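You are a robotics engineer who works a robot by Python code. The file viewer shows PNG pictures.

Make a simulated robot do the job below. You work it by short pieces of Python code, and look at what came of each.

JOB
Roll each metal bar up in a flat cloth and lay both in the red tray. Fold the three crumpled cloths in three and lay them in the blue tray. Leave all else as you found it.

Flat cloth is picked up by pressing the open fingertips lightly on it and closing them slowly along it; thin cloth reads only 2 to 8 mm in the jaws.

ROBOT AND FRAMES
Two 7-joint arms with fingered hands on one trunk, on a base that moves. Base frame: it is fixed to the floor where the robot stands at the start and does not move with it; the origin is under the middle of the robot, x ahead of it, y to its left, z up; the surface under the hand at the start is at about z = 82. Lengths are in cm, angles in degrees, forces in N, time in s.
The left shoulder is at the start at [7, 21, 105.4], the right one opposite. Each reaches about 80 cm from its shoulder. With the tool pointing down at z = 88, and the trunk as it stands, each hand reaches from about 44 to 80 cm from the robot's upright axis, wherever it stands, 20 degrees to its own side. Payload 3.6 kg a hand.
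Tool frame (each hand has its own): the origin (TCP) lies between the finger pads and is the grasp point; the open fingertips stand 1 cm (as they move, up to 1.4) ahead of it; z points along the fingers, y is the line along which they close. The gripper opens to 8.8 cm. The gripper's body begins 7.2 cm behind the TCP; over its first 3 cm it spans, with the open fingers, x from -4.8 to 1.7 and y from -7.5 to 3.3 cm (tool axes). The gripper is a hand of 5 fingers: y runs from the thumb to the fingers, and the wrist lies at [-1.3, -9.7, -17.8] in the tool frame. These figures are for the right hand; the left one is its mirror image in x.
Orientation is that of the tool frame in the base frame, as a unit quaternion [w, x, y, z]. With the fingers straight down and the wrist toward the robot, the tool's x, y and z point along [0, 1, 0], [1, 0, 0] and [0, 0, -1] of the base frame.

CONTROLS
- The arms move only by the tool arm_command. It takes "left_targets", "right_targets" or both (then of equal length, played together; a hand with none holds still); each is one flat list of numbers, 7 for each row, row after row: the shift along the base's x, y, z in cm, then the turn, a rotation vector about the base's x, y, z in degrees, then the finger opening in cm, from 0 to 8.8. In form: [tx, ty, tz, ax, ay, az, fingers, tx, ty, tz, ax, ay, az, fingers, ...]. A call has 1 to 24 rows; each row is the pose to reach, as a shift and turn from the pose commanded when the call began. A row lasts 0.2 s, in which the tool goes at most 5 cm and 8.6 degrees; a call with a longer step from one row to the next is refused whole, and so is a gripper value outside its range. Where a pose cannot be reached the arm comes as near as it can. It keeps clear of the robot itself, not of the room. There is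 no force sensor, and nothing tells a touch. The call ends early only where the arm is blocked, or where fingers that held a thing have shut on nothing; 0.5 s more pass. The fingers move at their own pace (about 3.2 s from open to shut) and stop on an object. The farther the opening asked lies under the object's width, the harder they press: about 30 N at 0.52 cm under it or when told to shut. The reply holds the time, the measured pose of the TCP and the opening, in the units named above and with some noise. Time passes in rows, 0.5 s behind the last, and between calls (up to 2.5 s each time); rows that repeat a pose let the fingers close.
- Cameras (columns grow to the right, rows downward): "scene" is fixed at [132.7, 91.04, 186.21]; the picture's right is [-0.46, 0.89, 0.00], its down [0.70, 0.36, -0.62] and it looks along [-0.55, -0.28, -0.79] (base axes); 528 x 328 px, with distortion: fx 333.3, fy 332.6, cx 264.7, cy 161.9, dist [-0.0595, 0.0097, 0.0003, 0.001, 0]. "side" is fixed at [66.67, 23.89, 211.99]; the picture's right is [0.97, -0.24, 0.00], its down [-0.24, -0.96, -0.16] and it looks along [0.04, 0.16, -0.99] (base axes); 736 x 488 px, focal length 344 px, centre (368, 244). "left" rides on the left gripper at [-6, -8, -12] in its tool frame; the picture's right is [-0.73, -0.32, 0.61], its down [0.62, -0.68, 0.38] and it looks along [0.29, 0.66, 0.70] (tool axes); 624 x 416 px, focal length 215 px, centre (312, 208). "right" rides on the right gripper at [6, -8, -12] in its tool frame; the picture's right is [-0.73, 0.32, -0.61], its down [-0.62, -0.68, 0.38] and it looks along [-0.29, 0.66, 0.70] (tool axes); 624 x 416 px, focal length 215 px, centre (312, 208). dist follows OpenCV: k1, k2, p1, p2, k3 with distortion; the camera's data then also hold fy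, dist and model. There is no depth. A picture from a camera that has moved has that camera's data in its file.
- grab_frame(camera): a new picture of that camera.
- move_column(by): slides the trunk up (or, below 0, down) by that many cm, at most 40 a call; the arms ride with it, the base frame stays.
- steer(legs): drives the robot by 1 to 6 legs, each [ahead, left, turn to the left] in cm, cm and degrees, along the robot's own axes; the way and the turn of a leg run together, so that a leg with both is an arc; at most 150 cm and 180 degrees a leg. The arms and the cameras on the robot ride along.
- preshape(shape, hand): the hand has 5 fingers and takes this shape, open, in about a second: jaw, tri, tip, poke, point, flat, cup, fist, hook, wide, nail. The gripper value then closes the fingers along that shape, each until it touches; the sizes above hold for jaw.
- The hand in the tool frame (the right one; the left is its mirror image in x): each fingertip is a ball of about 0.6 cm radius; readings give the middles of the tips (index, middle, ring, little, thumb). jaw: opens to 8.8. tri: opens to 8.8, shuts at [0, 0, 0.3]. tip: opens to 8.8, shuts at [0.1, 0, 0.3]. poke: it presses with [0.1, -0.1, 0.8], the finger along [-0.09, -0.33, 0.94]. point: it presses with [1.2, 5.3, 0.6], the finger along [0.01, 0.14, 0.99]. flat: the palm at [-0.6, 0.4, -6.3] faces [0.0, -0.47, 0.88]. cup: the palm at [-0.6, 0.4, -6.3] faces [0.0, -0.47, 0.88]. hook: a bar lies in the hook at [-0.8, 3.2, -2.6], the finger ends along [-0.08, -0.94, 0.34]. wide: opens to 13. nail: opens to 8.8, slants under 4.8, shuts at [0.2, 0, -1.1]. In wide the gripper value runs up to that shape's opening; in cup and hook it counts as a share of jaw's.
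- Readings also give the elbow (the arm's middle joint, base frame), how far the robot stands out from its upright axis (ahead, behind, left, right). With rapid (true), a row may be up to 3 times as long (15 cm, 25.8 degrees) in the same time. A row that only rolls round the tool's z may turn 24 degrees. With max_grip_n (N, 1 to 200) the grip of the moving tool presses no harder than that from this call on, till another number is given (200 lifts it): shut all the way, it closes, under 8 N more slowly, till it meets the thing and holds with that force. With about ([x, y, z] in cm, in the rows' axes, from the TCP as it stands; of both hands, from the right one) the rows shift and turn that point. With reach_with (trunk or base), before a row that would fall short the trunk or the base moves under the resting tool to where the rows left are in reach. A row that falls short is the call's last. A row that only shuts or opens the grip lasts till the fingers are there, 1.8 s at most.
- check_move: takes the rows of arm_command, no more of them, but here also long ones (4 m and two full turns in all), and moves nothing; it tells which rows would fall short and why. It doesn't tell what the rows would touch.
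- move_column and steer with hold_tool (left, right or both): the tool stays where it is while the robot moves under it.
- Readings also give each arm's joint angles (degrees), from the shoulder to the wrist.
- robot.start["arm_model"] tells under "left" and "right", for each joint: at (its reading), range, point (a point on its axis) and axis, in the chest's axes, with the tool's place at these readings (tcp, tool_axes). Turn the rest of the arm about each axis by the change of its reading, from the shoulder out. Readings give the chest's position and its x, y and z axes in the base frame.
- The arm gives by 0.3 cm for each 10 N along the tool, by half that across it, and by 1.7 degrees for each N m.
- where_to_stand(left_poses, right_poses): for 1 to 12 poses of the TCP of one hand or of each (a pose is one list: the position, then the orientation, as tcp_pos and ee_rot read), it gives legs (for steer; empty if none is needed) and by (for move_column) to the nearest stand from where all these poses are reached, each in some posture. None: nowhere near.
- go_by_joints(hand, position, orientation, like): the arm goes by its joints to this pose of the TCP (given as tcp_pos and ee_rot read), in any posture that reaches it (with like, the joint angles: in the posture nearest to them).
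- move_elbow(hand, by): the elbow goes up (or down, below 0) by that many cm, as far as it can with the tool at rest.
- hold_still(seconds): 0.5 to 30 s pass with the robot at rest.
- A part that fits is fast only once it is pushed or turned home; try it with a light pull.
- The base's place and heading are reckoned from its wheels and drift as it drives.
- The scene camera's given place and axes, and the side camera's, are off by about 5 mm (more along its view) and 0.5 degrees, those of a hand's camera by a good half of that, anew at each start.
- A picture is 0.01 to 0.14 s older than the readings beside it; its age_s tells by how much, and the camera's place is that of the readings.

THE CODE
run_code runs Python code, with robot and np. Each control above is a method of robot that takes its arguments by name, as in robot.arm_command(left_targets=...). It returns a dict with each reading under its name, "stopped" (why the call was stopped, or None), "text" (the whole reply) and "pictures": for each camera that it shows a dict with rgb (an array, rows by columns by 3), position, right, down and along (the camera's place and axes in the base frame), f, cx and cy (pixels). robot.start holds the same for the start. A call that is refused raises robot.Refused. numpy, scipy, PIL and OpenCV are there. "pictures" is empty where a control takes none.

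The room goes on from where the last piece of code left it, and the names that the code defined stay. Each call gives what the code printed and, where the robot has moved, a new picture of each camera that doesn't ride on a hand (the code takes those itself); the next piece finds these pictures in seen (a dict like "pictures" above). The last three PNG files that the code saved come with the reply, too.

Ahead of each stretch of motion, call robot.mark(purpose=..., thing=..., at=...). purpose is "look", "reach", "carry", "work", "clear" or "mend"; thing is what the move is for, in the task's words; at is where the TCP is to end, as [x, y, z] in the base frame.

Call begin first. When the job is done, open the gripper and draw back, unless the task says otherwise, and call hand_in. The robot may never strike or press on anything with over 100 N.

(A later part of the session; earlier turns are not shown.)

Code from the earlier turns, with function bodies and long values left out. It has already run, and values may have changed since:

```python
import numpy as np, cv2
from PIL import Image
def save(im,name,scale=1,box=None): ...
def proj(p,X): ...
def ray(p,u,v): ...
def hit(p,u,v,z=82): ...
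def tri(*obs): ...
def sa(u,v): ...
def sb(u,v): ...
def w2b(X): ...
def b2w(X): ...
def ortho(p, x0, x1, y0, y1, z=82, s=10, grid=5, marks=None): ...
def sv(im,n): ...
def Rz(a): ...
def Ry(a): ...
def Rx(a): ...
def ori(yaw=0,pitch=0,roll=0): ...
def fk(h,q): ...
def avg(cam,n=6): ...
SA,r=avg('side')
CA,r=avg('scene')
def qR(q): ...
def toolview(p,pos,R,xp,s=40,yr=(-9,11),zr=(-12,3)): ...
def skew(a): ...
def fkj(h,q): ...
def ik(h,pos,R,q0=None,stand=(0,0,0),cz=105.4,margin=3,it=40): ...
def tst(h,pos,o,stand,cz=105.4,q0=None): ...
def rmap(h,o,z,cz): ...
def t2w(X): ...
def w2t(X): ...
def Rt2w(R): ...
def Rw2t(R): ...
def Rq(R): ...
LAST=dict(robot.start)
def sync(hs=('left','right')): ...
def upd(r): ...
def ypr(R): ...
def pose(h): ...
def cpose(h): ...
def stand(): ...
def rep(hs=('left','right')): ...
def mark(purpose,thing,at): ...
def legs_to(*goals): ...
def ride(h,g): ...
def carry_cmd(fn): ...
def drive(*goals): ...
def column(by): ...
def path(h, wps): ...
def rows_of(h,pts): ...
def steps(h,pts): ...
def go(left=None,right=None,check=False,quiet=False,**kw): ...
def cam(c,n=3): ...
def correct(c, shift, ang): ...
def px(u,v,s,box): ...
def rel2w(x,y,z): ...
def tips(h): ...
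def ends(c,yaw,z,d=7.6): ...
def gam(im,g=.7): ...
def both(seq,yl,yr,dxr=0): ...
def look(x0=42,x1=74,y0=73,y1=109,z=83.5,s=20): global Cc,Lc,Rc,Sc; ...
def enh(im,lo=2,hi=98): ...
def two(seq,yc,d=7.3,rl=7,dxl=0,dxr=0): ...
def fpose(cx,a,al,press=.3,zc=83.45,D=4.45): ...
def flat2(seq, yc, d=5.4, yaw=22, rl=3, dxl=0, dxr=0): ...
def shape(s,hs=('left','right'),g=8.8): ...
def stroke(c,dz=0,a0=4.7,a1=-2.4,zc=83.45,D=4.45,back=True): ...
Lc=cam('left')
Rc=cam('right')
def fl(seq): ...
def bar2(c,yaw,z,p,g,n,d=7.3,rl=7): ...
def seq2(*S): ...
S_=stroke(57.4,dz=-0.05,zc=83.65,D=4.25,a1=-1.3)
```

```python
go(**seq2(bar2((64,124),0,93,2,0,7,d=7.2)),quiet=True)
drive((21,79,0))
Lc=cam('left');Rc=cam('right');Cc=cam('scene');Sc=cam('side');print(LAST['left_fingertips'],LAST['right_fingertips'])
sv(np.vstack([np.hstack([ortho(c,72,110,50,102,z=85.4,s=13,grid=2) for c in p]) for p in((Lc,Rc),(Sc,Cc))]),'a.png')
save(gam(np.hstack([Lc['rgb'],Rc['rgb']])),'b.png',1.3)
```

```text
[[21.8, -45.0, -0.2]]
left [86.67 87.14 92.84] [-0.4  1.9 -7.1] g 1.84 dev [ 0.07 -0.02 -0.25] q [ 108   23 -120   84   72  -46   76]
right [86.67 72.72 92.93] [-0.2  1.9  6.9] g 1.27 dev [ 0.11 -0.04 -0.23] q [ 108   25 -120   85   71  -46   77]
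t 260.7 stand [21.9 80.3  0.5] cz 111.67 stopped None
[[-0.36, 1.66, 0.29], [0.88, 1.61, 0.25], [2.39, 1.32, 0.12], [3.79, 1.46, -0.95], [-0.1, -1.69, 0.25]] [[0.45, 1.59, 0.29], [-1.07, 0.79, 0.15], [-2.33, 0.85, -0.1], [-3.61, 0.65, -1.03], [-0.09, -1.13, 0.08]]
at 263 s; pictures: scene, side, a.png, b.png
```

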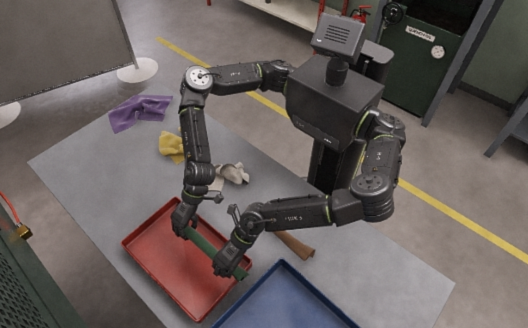

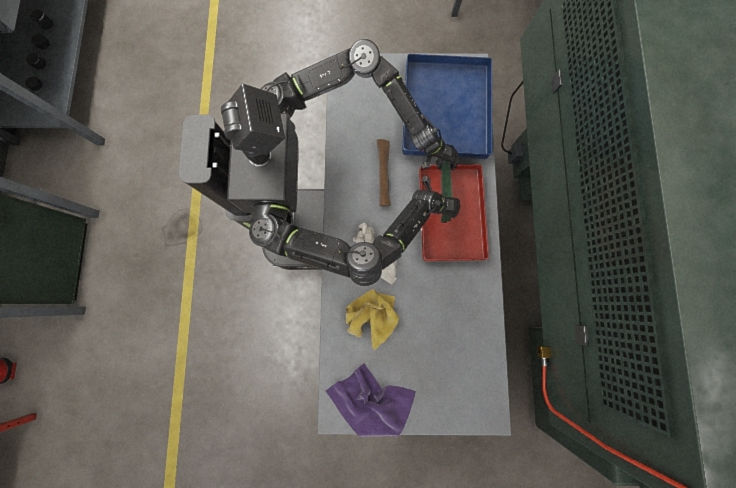

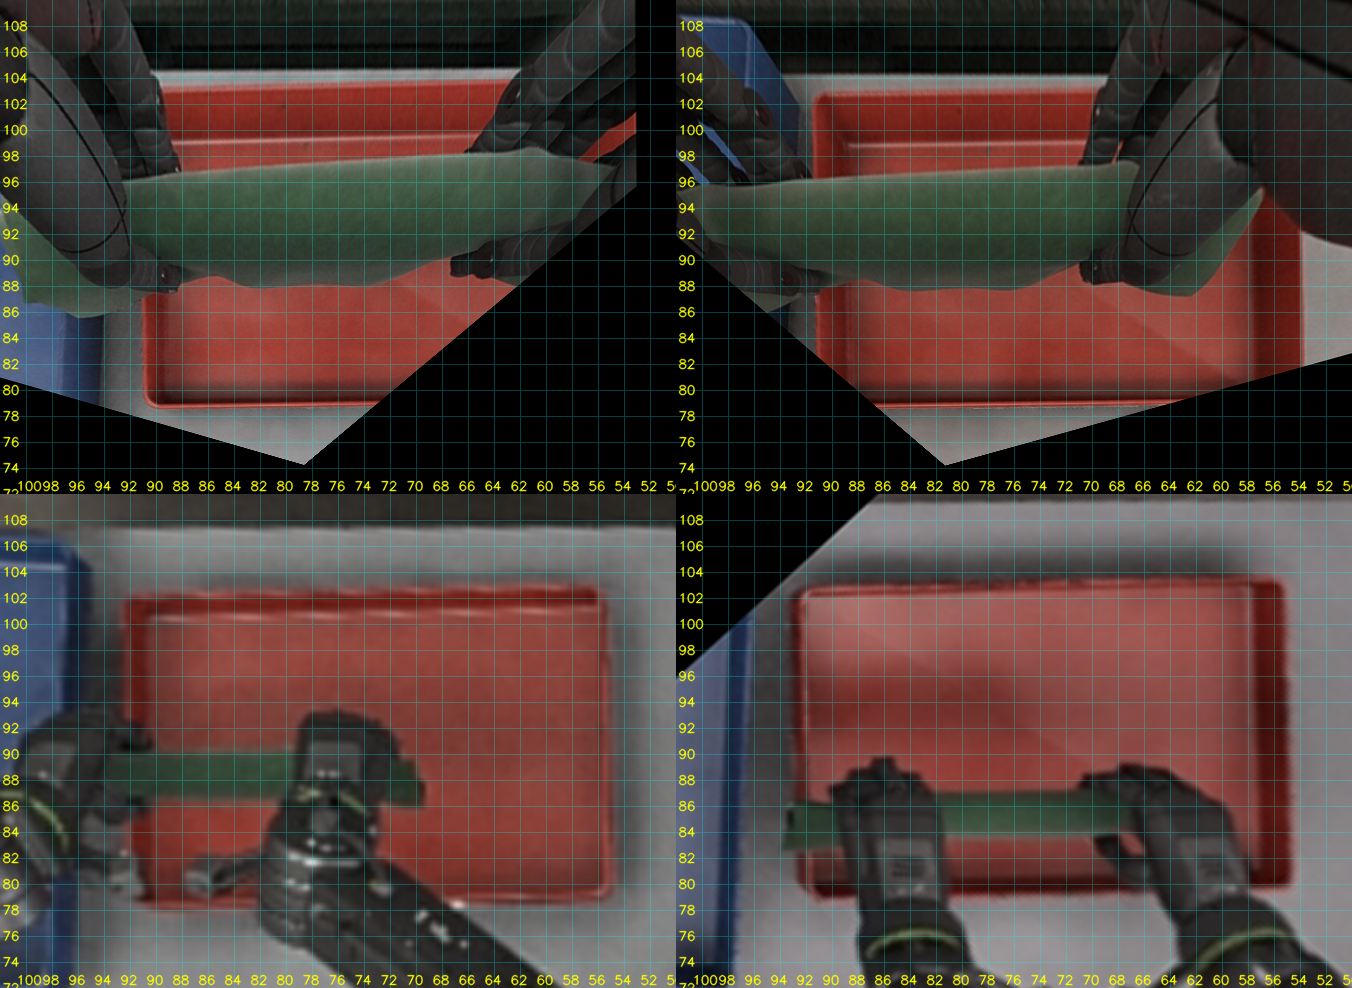

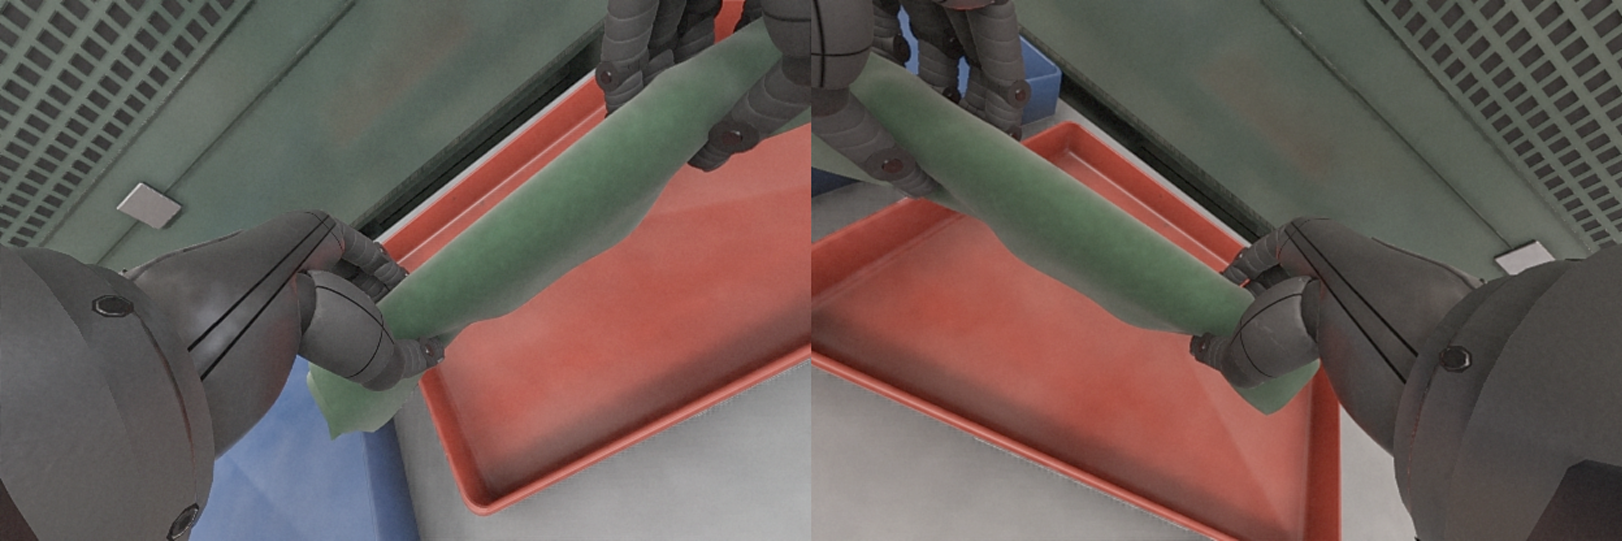

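```python
correct((85,75),(0,1.3),0)
mark('carry','roll in the green cloth',(92,80.8,83.6))
a=seq2(bar2((93,73.6),0,88,3,0,7,d=7.2),bar2((93.4,73.6),0,85.3,2,0,3,d=7.2),bar2((92,73.6),0,83.6,0,0,5,d=7.2))
r=go(**a,check=True)
if 'every row is in reach' in r['text']:
    go(**a);print(tips('left').round(1),tips('right').round(1))
    look(76,108,52,96,z=84,s=17)
```

```text
left rows 15 max step 2.4 cm 0.4 deg
right rows 15 max step 2.4 cm 0.4 deg
every row is in reach
left fingertips at the last pose, as now bent (base frame): [[110.8, 56.5, 83.1], [111.1, 57.7, 82.9], [111.1, 59.3, 83.0], [111.6, 60.6, 83.9], [107.6, 57.6, 83.2]]
right fingertips at the last pose, as now bent (base frame): [[107.6, 43.2, 83.1], [106.5, 42.1, 83.0], [106.3, 40.7, 83.1], [105.8, 39.4, 83.9], [105.0, 43.3, 83.2]]
left [92.22 80.63 83.49] [-0.5 -0.1 -6.9] g 1.87 dev [ 0.22 -0.17 -0.11] q [  89    1 -116   46   79  -41   61]
right [92.21 66.15 83.38] [-0.3 -0.1  7.1] g 1.27 dev [ 0.21 -0.25 -0.22] q [  93   25 -120   63   80  -34   55]
t 266.7 stand [21.9 81.6  0.5] cz 111.86 stopped None
[[93.9 80.2 83.2]
 [93.8 81.5 83.1]
 [93.4 82.9 83. ]
 [93.6 84.4 84. ]
 [90.5 80.5 83.3]] [[93.8 66.6 83.1]
 [93.  65.3 83.1]
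 [93.1 63.8 83.2]
 [92.8 62.4 84. ]
 [91.3 66.1 83.3]]
at 267 s; pictures: scene, side, b.png, c.png
```

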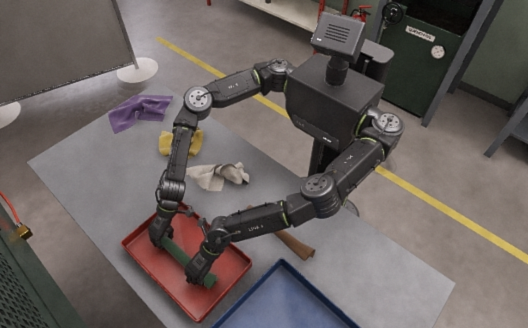

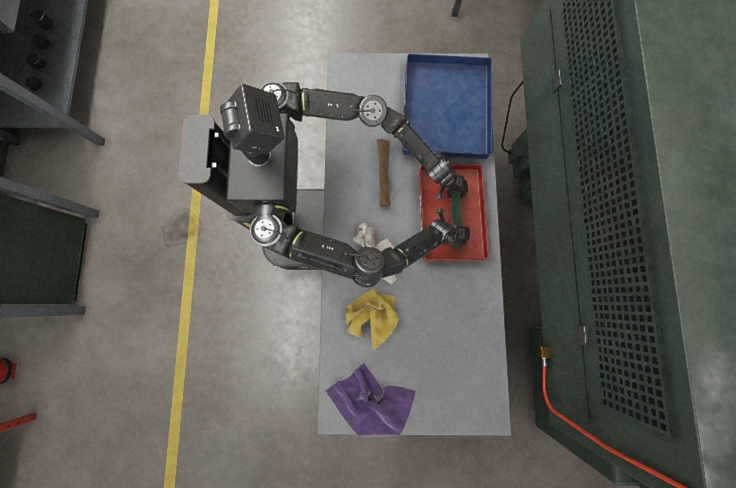

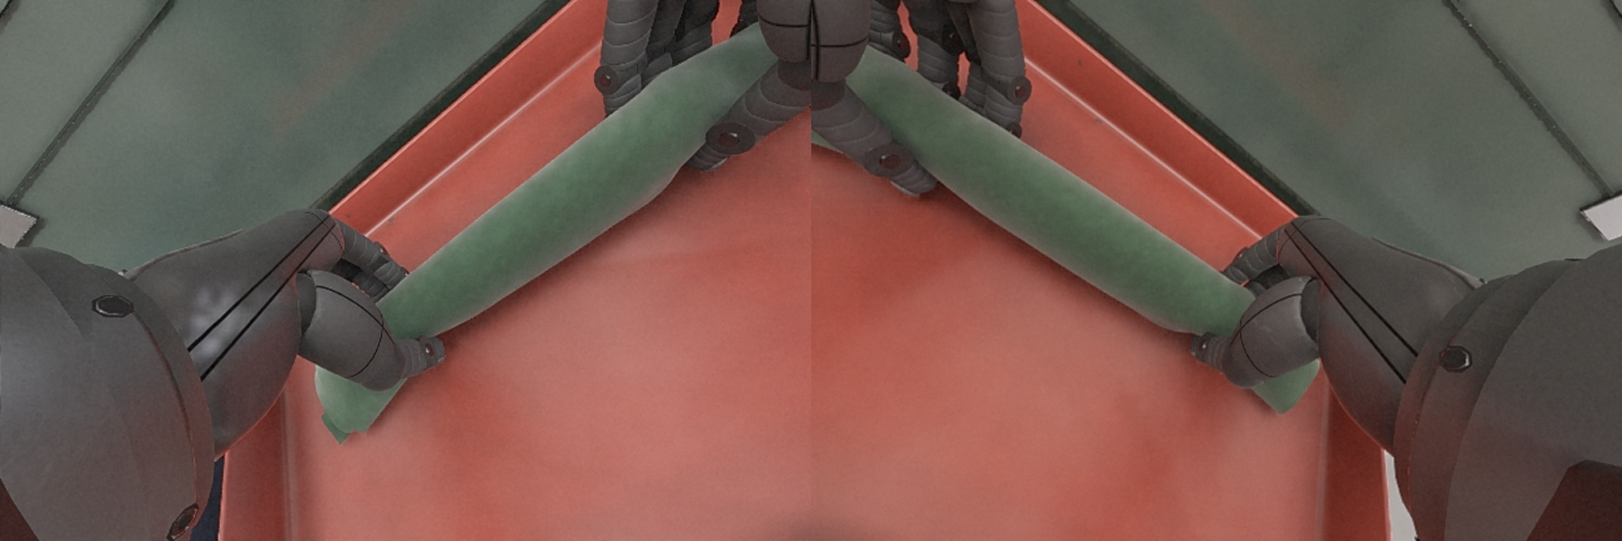

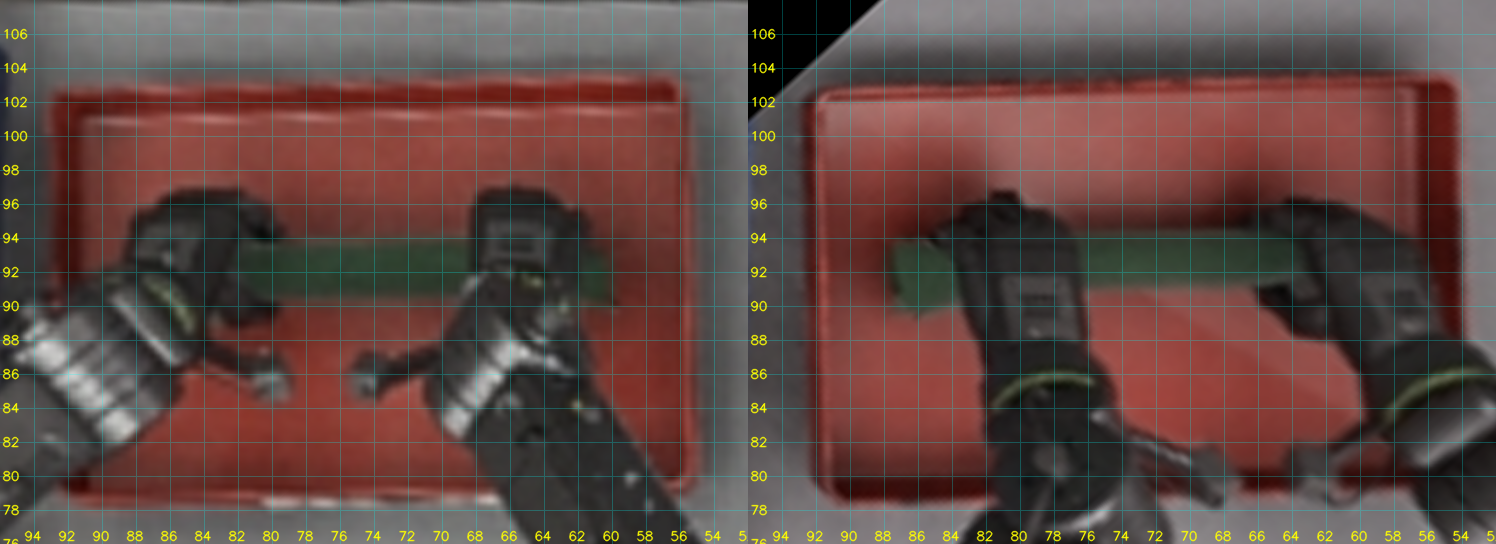

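```python
mark('clear','roll in the green cloth',(91,80.8,90))
go(**seq2(bar2((92,73.6),0,83.4,0,0.9,2,d=7.2),bar2((92,73.6),0,83.4,0,5.0,9,d=7.2),bar2((91.8,73.6),0,89.5,2,5.2,5,d=7.2)),quiet=True)
look(76,108,52,96,z=84,s=17);im0=np.array(Image.open('b.png'))
mark('reach','roll in the brown cloth',(64.7,97,83.3))
go(**seq2(bar2((80,82,),0,91,2,5.2,6,d=7.2),bar2((64.7,90),1,88,0,5.0,7,d=7.1)))
sv(im0,'a0.png')
Lc=cam('left');Rc=cam('right');Cc=cam('scene');Sc=cam('side')
sv(np.hstack([ortho(c,56,76,72,108,z=83.5,s=20,grid=2) for c in(Lc,Rc)]),'a.png')
sv(np.hstack([ortho(c,76,108,52,96,z=84,s=17,grid=2) for c in(Sc,Cc)]),'c.png')
```

```text
left [64.58 97.01 87.73] [ 0.8 -0.4 -6.9] g 5.06 dev [ 0.01 -0.09 -0.27] q [ 106   56 -123  138   41  -64  100]
right [64.96 82.73 87.7 ] [ 1.  -0.4  7.1] g 5.05 dev [ 0.14 -0.17 -0.3 ] q [ 106   19 -118  125   50  -70  121]
t 277.8 stand [21.9 81.6  0.5] cz 111.74 stopped None
at 278 s; pictures: scene, side, a0.png, a.png, c.png
```

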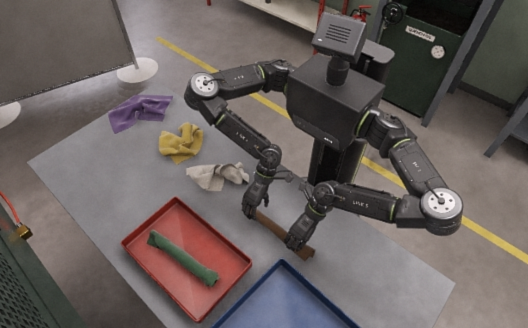

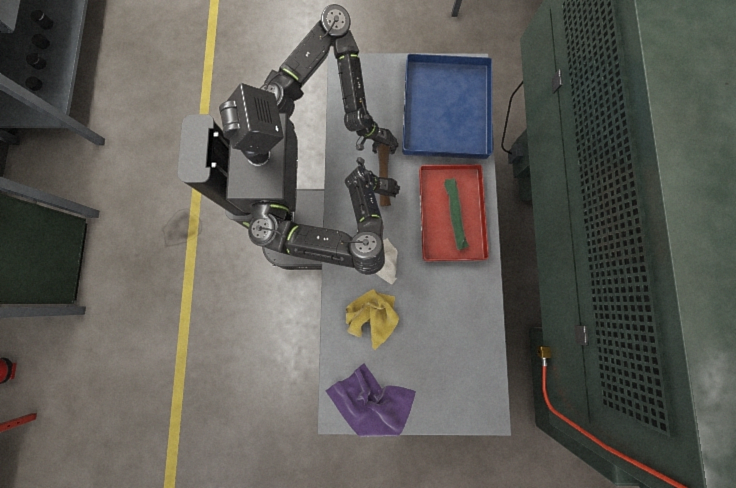

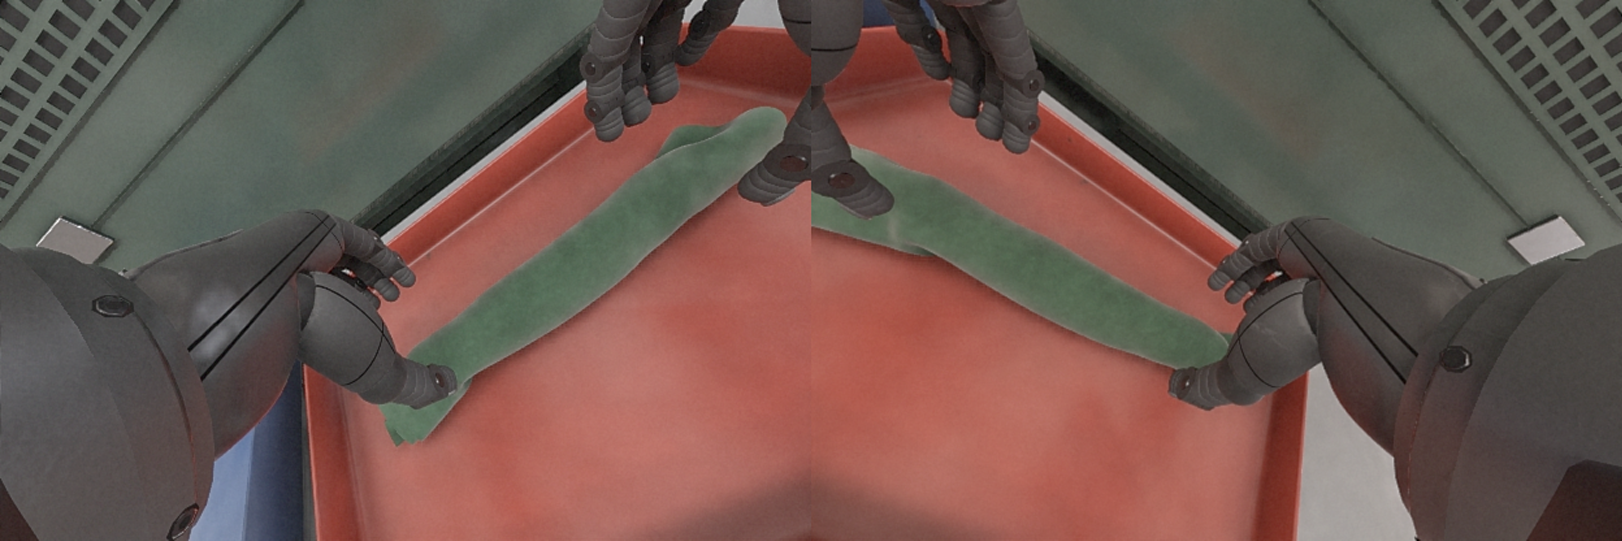

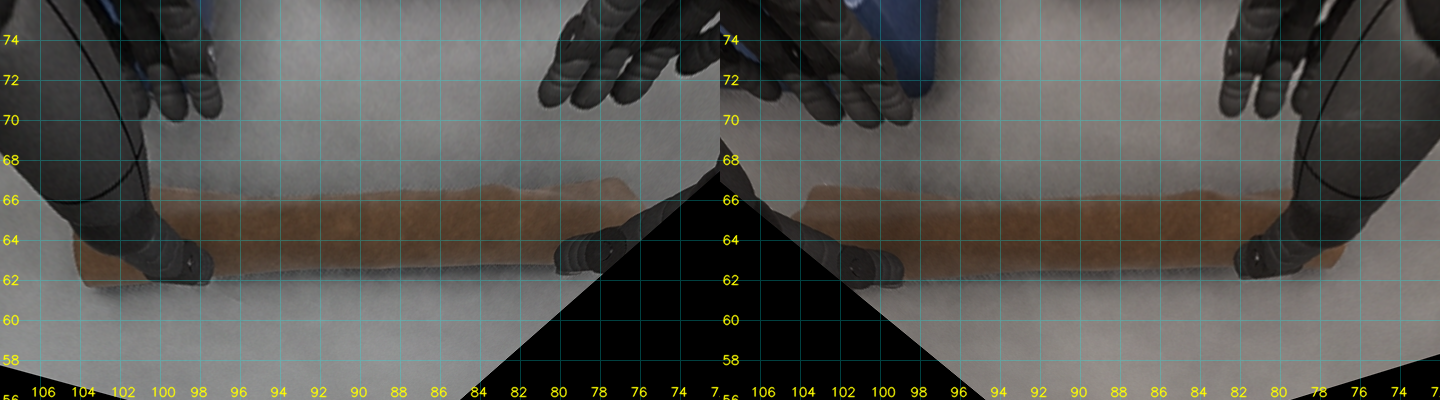

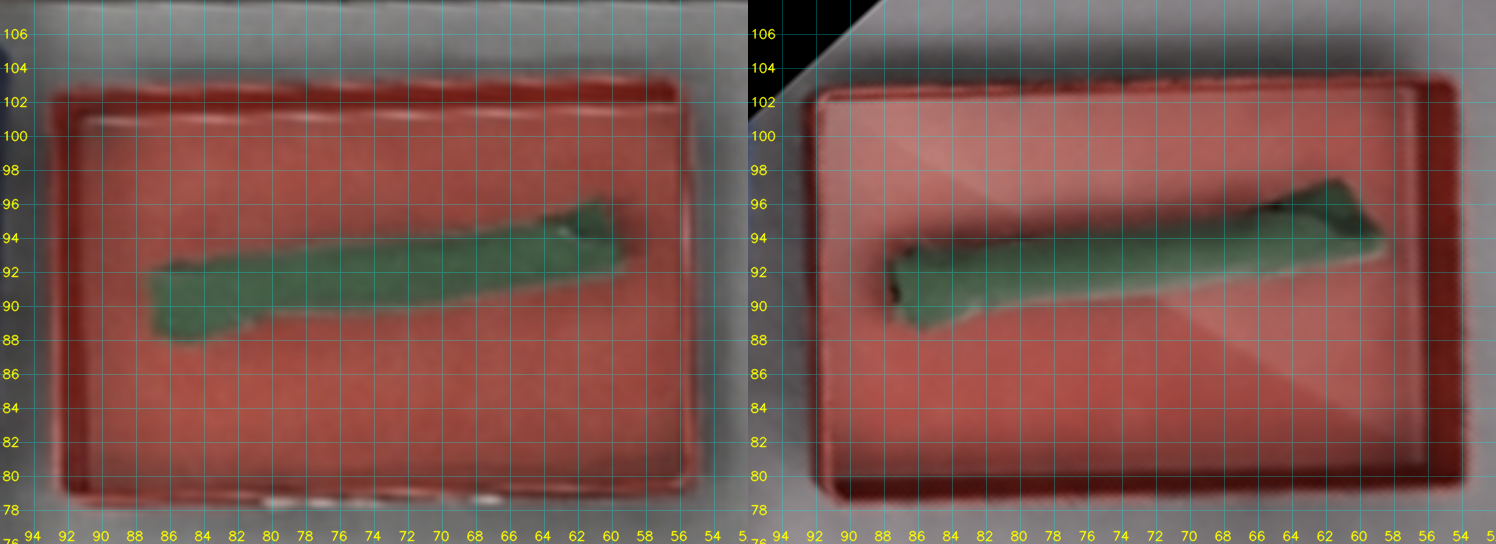

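```python
sync()
go(**seq2(bar2((64.5,90.1),1.3,83.2,0,4.8,5,d=7.1)),max_grip_n=16,quiet=True)
go(left=[(None,None,0,2)],right=[(None,None,0,2)])
mark('carry','roll in the brown cloth',(84,80.7,83.5))
go(**seq2(bar2((64.7,89.8),1.3,86.5,0,0,4,d=7.1)),quiet=True)
gl,gr=LAST['left_grip_width'],LAST['right_grip_width'];print(gl,gr,LAST['left_fingertips'],LAST['right_fingertips'])
if min(gl,gr)>1.0:
    go(**seq2(bar2((70,85),1.3,90.5,0,0,4,d=7.1),bar2((82,75),2,90.2,0,0,7,d=7.1),bar2((85.3,73.6),2,86,0,0,5,d=7.1),bar2((84.1,73.6),2,83.55,0,0,5,d=7.1)))
look(76,108,52,96,z=84,s=17)
```

```text
left [64.41 97.21 83.17] [ 1.4  0.  -7.1] g 2.15 dev [ 0.07  0.02 -0.03] q [  99   54 -126  136   31  -63  106]
right [64.72 83.03 83.26] [1.  0.3 7. ] g 2.06 dev [0.06 0.03 0.06] q [ 100   16 -122  123   42  -71  125]
t 281.4 stand [21.9 81.6  0.5] cz 111.62 stopped None
2.09 1.89 [[-0.7, 1.7, 0.27], [0.92, 1.62, 0.32], [2.31, 1.66, 0.13], [3.61, 1.25, -1.06], [-0.07, -1.68, 0.23]] [[0.52, 1.85, 0.39], [-0.85, 1.75, 0.37], [-2.37, 0.94, 0.02], [-3.55, 1.08, -1.05], [-0.04, -1.74, 0.2]]
left [84.03 80.59 83.67] [ 2.1  0.6 -7.1] g 1.97 dev [ 0.18 -0.1   0.12] q [  94   13 -115   80   57  -52   91]
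right [84.43 66.36 83.61] [1.9 0.2 7.2] g 1.89 dev [ 0.08 -0.15  0.06] q [ 100   36 -124   90   60  -38   77]
t 287.8 stand [21.9 81.6  0.5] cz 111.6 stopped None
at 290 s; pictures: scene, side, b.png, c.png
```

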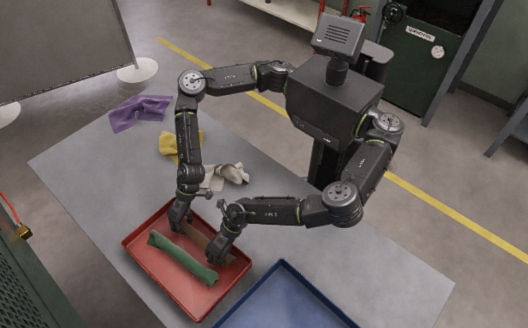

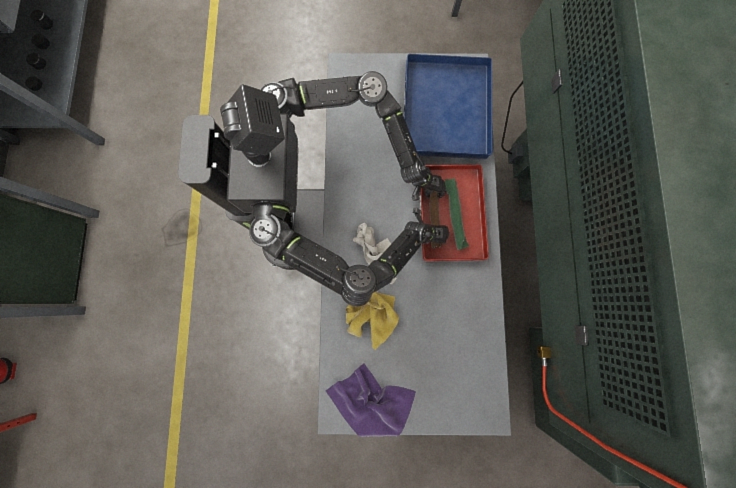

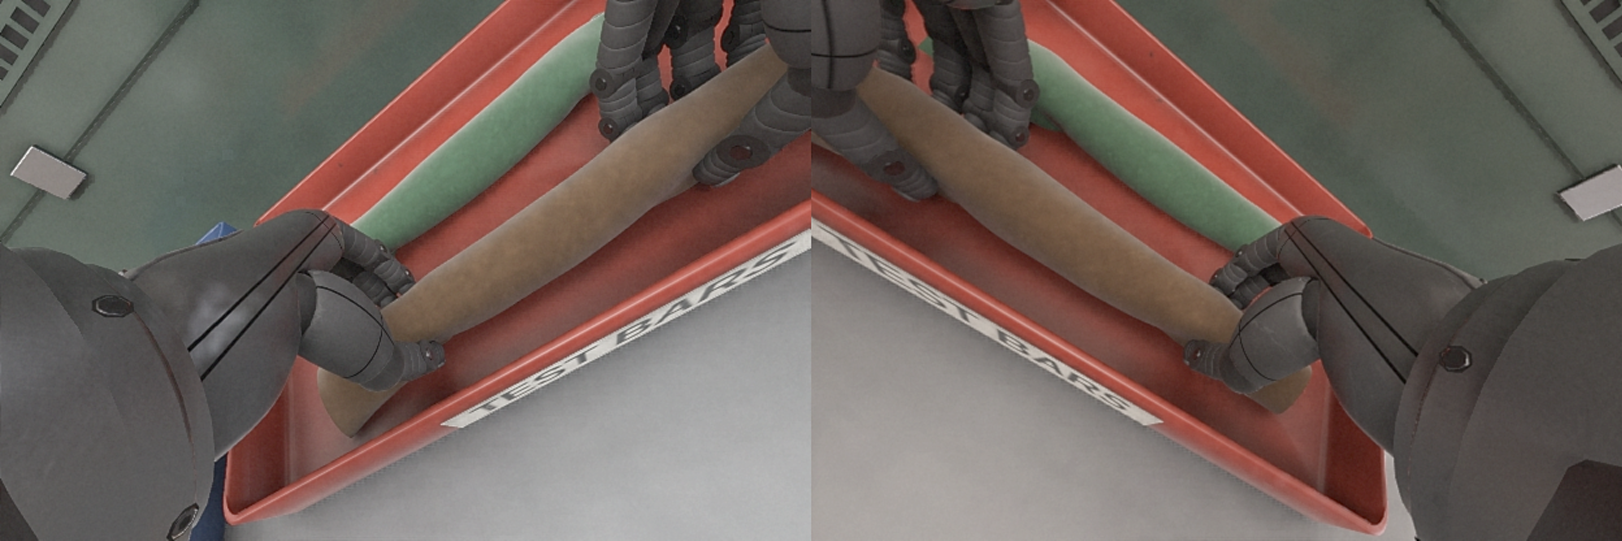

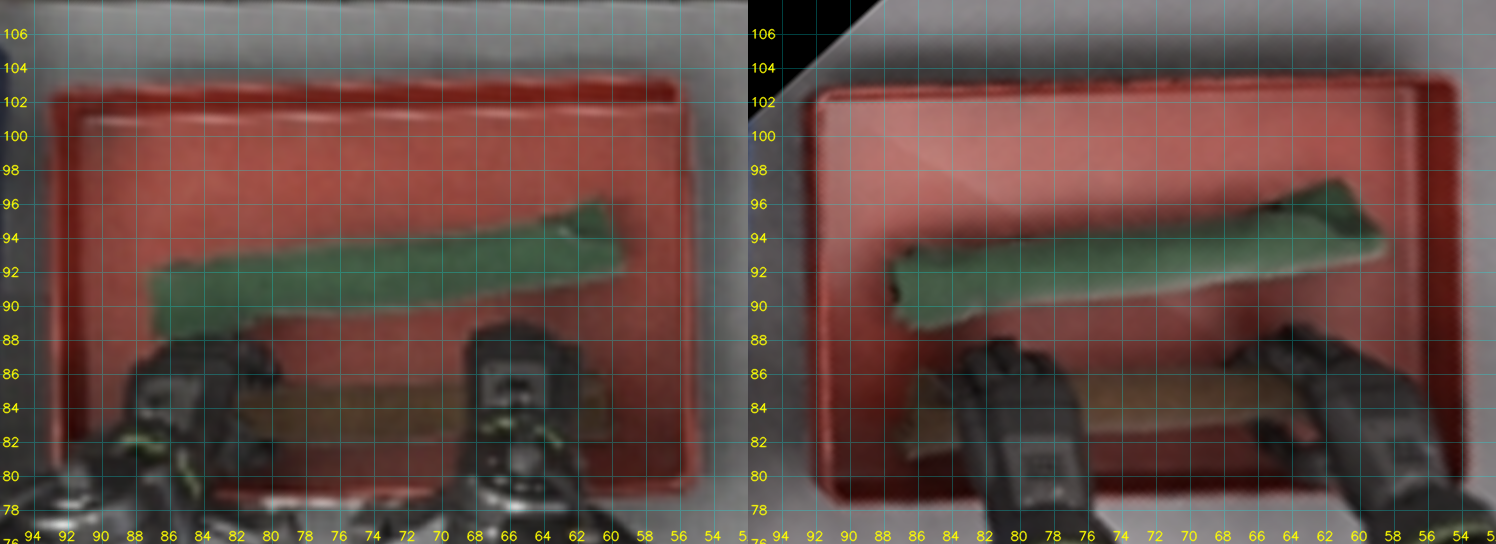

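```python
mark('clear','roll in the brown cloth',(76,92,99))
go(**seq2(bar2((84.1,73.6),2,83.5,0,1.6,1,d=7.1),bar2((84.1,73.6),2,83.5,0,4.5,8,d=7.1),bar2((84.0,73.6),2,89.5,2,4.6,5,d=7.1)),quiet=True)
look(76,108,52,96,z=84,s=17)
go(left=[((77,93,97),(0,0,0),3,7)],right=[((77,69,97),(0,0,0),3,7)],quiet=True)
mark('reach','white cloth',(60,70,97))
drive((4,58,0))
Lc=cam('left');Rc=cam('right');Cc=cam('scene');Sc=cam('side')
sv(np.vstack([np.hstack([ortho(c,44,84,36,82,z=82.2,s=15,grid=2) for c in p]) for p in((Lc,Rc),(Sc,Cc))]),'a.png')
```

```text
[[-18.0, -23.6, -0.5]]
left [58.79 68.05 97.04] [-0.7  0.1  0.2] g 3.1 dev [ 0.05  0.06 -0.02] q [ 114   38 -114  110   67  -65   80]
right [58.4  43.98 97.08] [-0.8  0.2  0.1] g 3.12 dev [-0.02 -0.02  0.01] q [ 119   38 -120  111   69  -61   81]
t 300.9 stand [ 3.7 57.2 -0.1] cz 111.69 stopped None
at 301 s; pictures: scene, side, b.png, c.png, a.png
```

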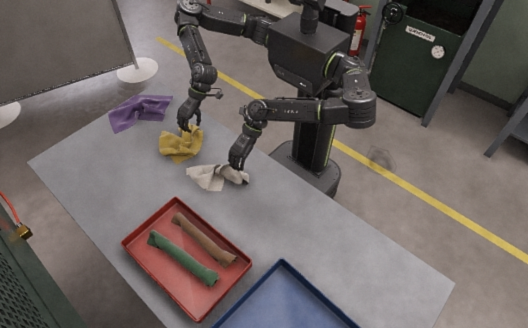

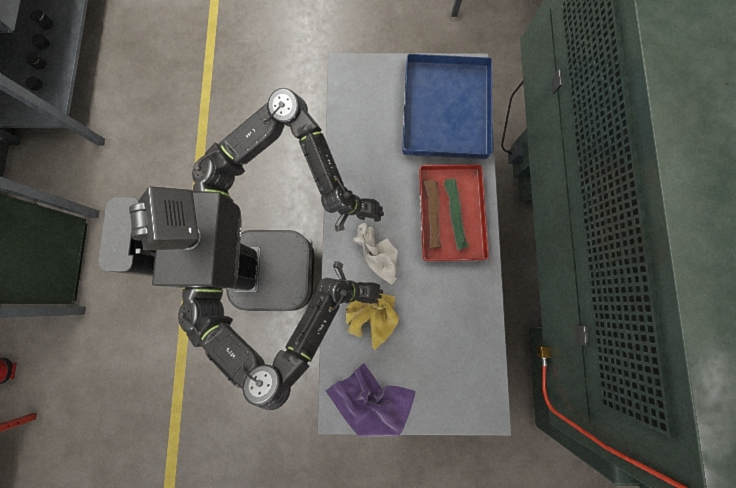

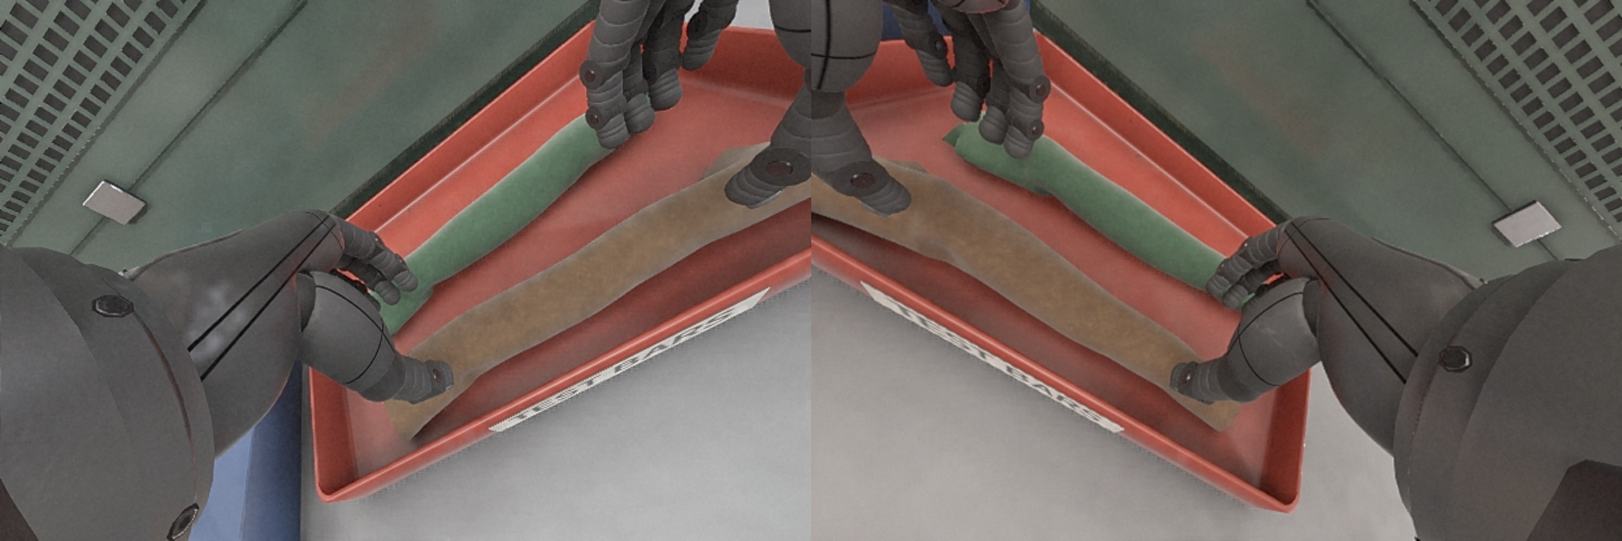

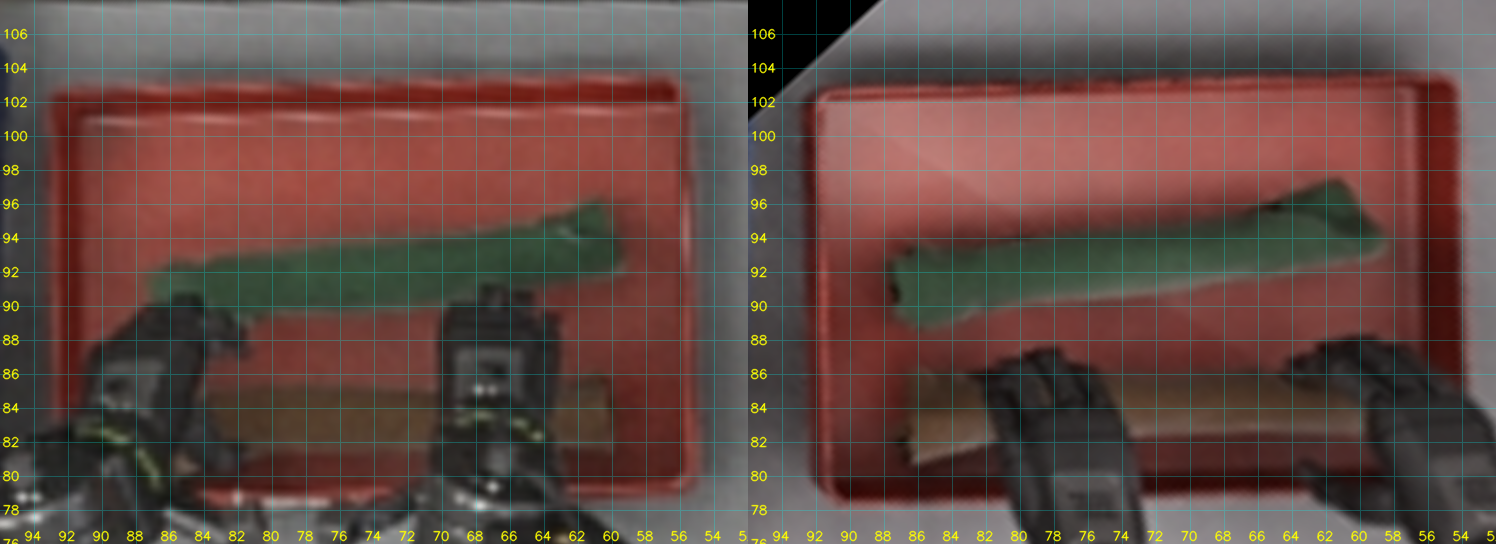

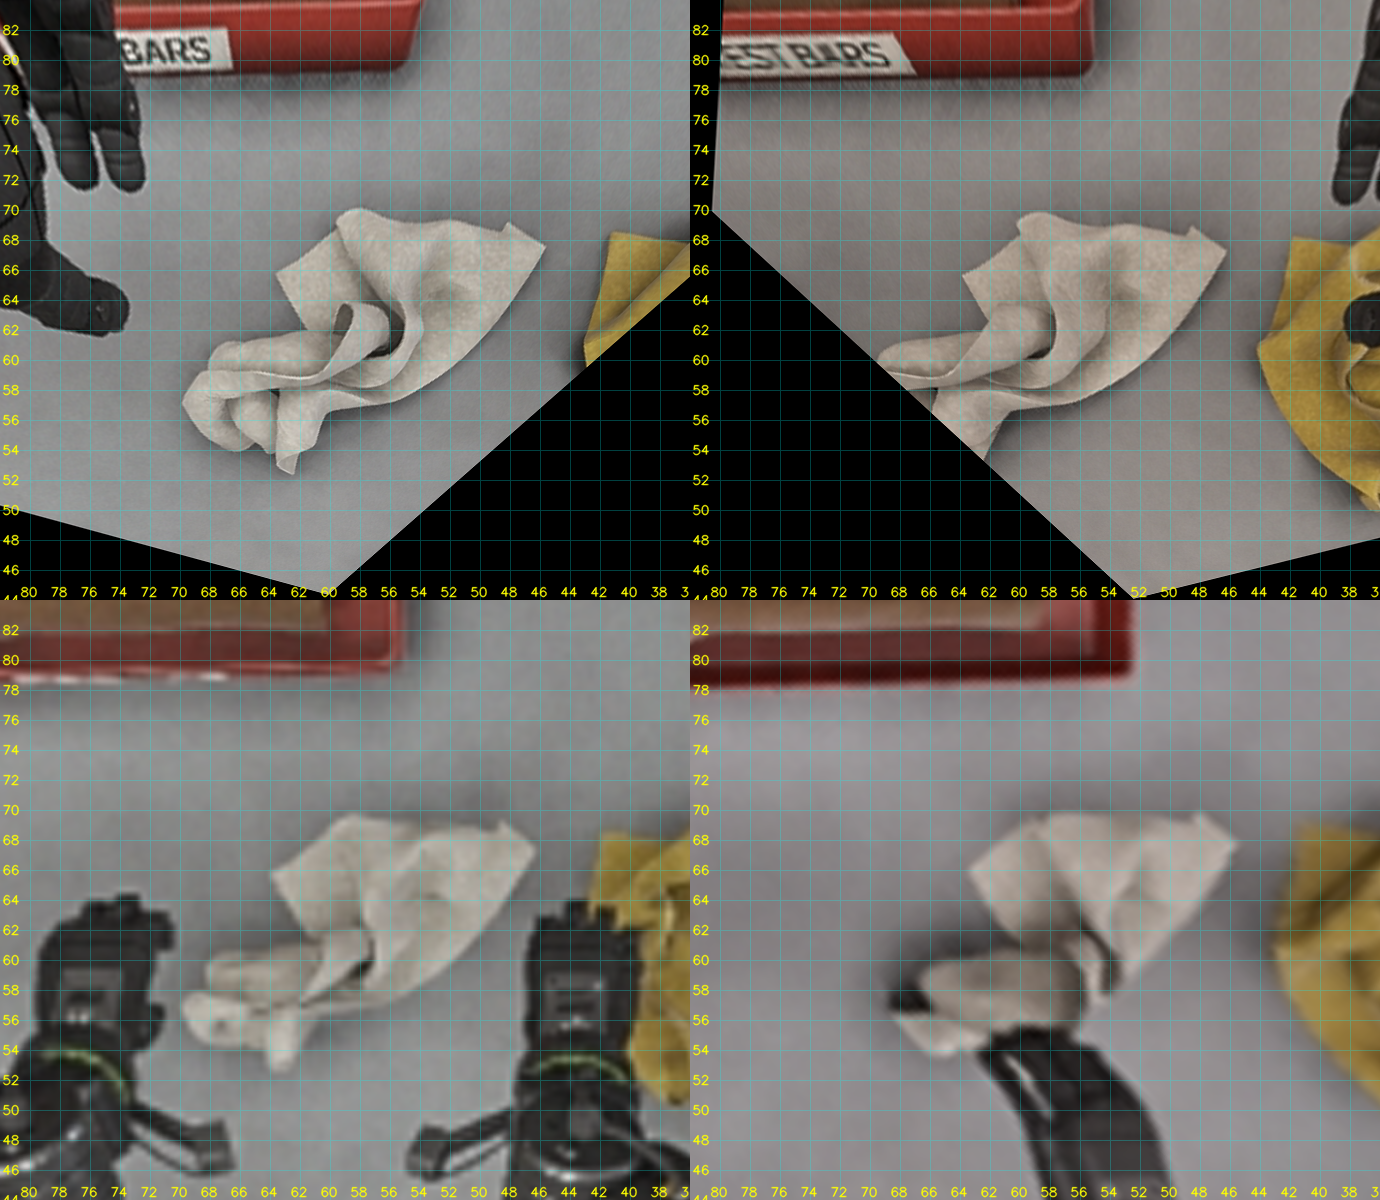

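```python
Lc=cam('left',8);Rc=cam('right',8);Cc=cam('scene',8);Sc=cam('side',8)
def con(im,lo=60,hi=215): return np.clip((im.astype(float)-lo)/(hi-lo)*255,0,255).astype(np.uint8)
sv(np.hstack([con(ortho(c,50,73,43,72,z=82.6,s=28,grid=0)) for c in(Lc,Rc)]),'a.png')
sv(np.hstack([con(ortho(c,50,73,43,72,z=82.6,s=28,grid=0)) for c in(SA,CA)]),'b.png')
save(np.hstack([Lc['rgb'],Rc['rgb']]),'c.png',1.3)
```

```text
at 301 s; pictures: a.png, b.png, c.png
```

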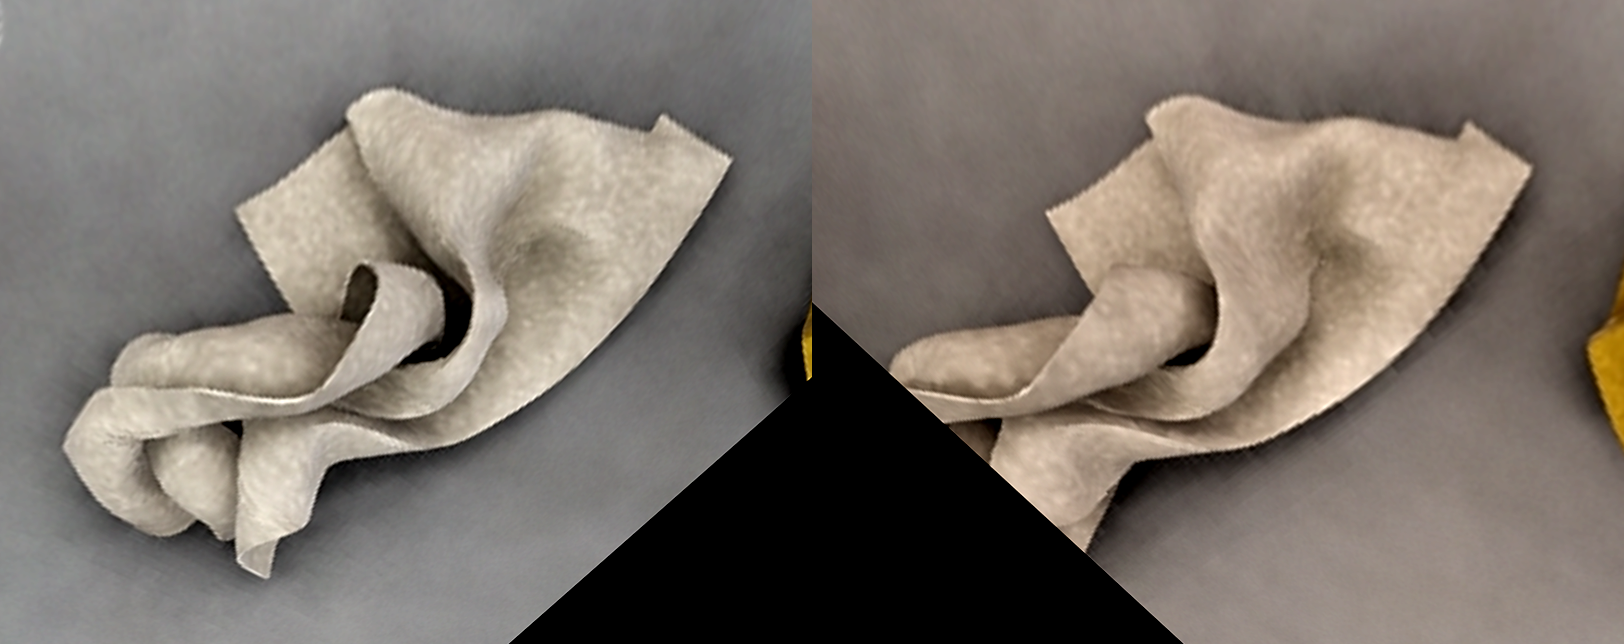

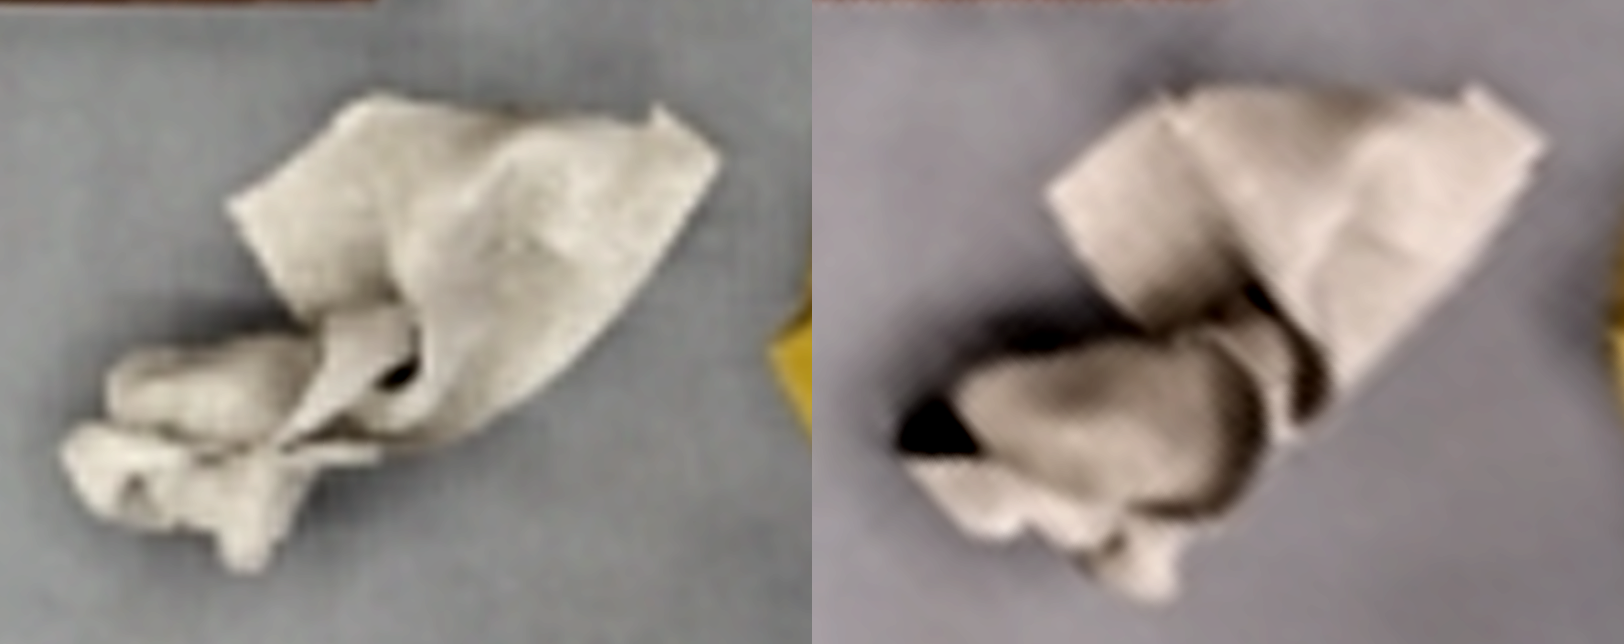

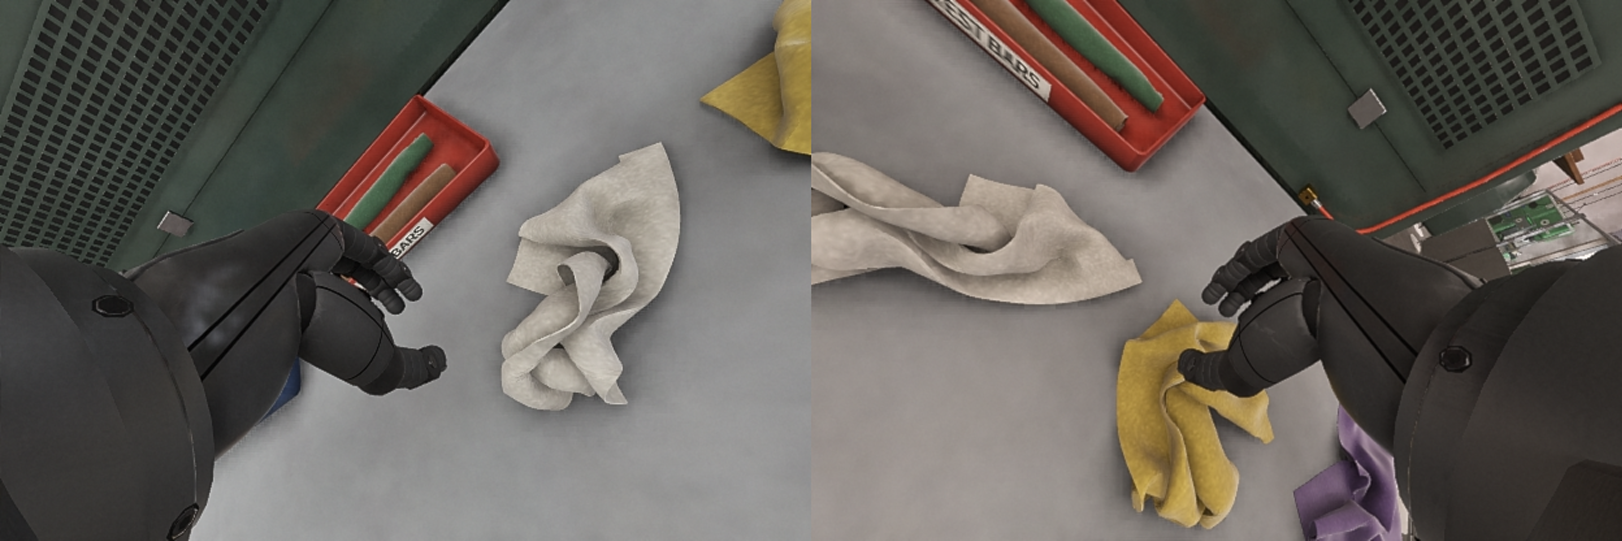

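```python
sync()
mark('reach','corner of the white cloth',(66.3,48.1,82.9))
go(right=[((65,47.5,89),(-24,2),2.2,5),((66.3,48.1,84.6),(-30,2),2.0,4)],left=[((63,69,92),(0,2),2.0,8)],max_grip_n=9)
Lc=cam('left',4);Rc=cam('right',4)
def tipmarks(h): t=tips(h);return [t[0],t[1],t[2],t[4]]
sv(np.hstack([con(ortho(c,60,73,42,56,z=82.25,s=50,grid=1,marks=tipmarks('right')),30) for c in(Lc,Rc)]),'a.png')
```

```text
left [63.07 68.99 91.95] [-0.2  1.5  0.1] g 1.86 dev [ 0.07 -0.01 -0.05] q [ 106   35 -115  101   60  -59   79]
right [66.37 48.18 84.52] [-30.    1.8  -0.2] g 2.04 dev [ 0.07  0.08 -0.08] q [  99   14 -122   80   63  -69  108]
t 304.2 stand [ 3.7 57.2 -0.1] cz 111.7 stopped None
at 304 s; pictures: scene, side, a.png
```

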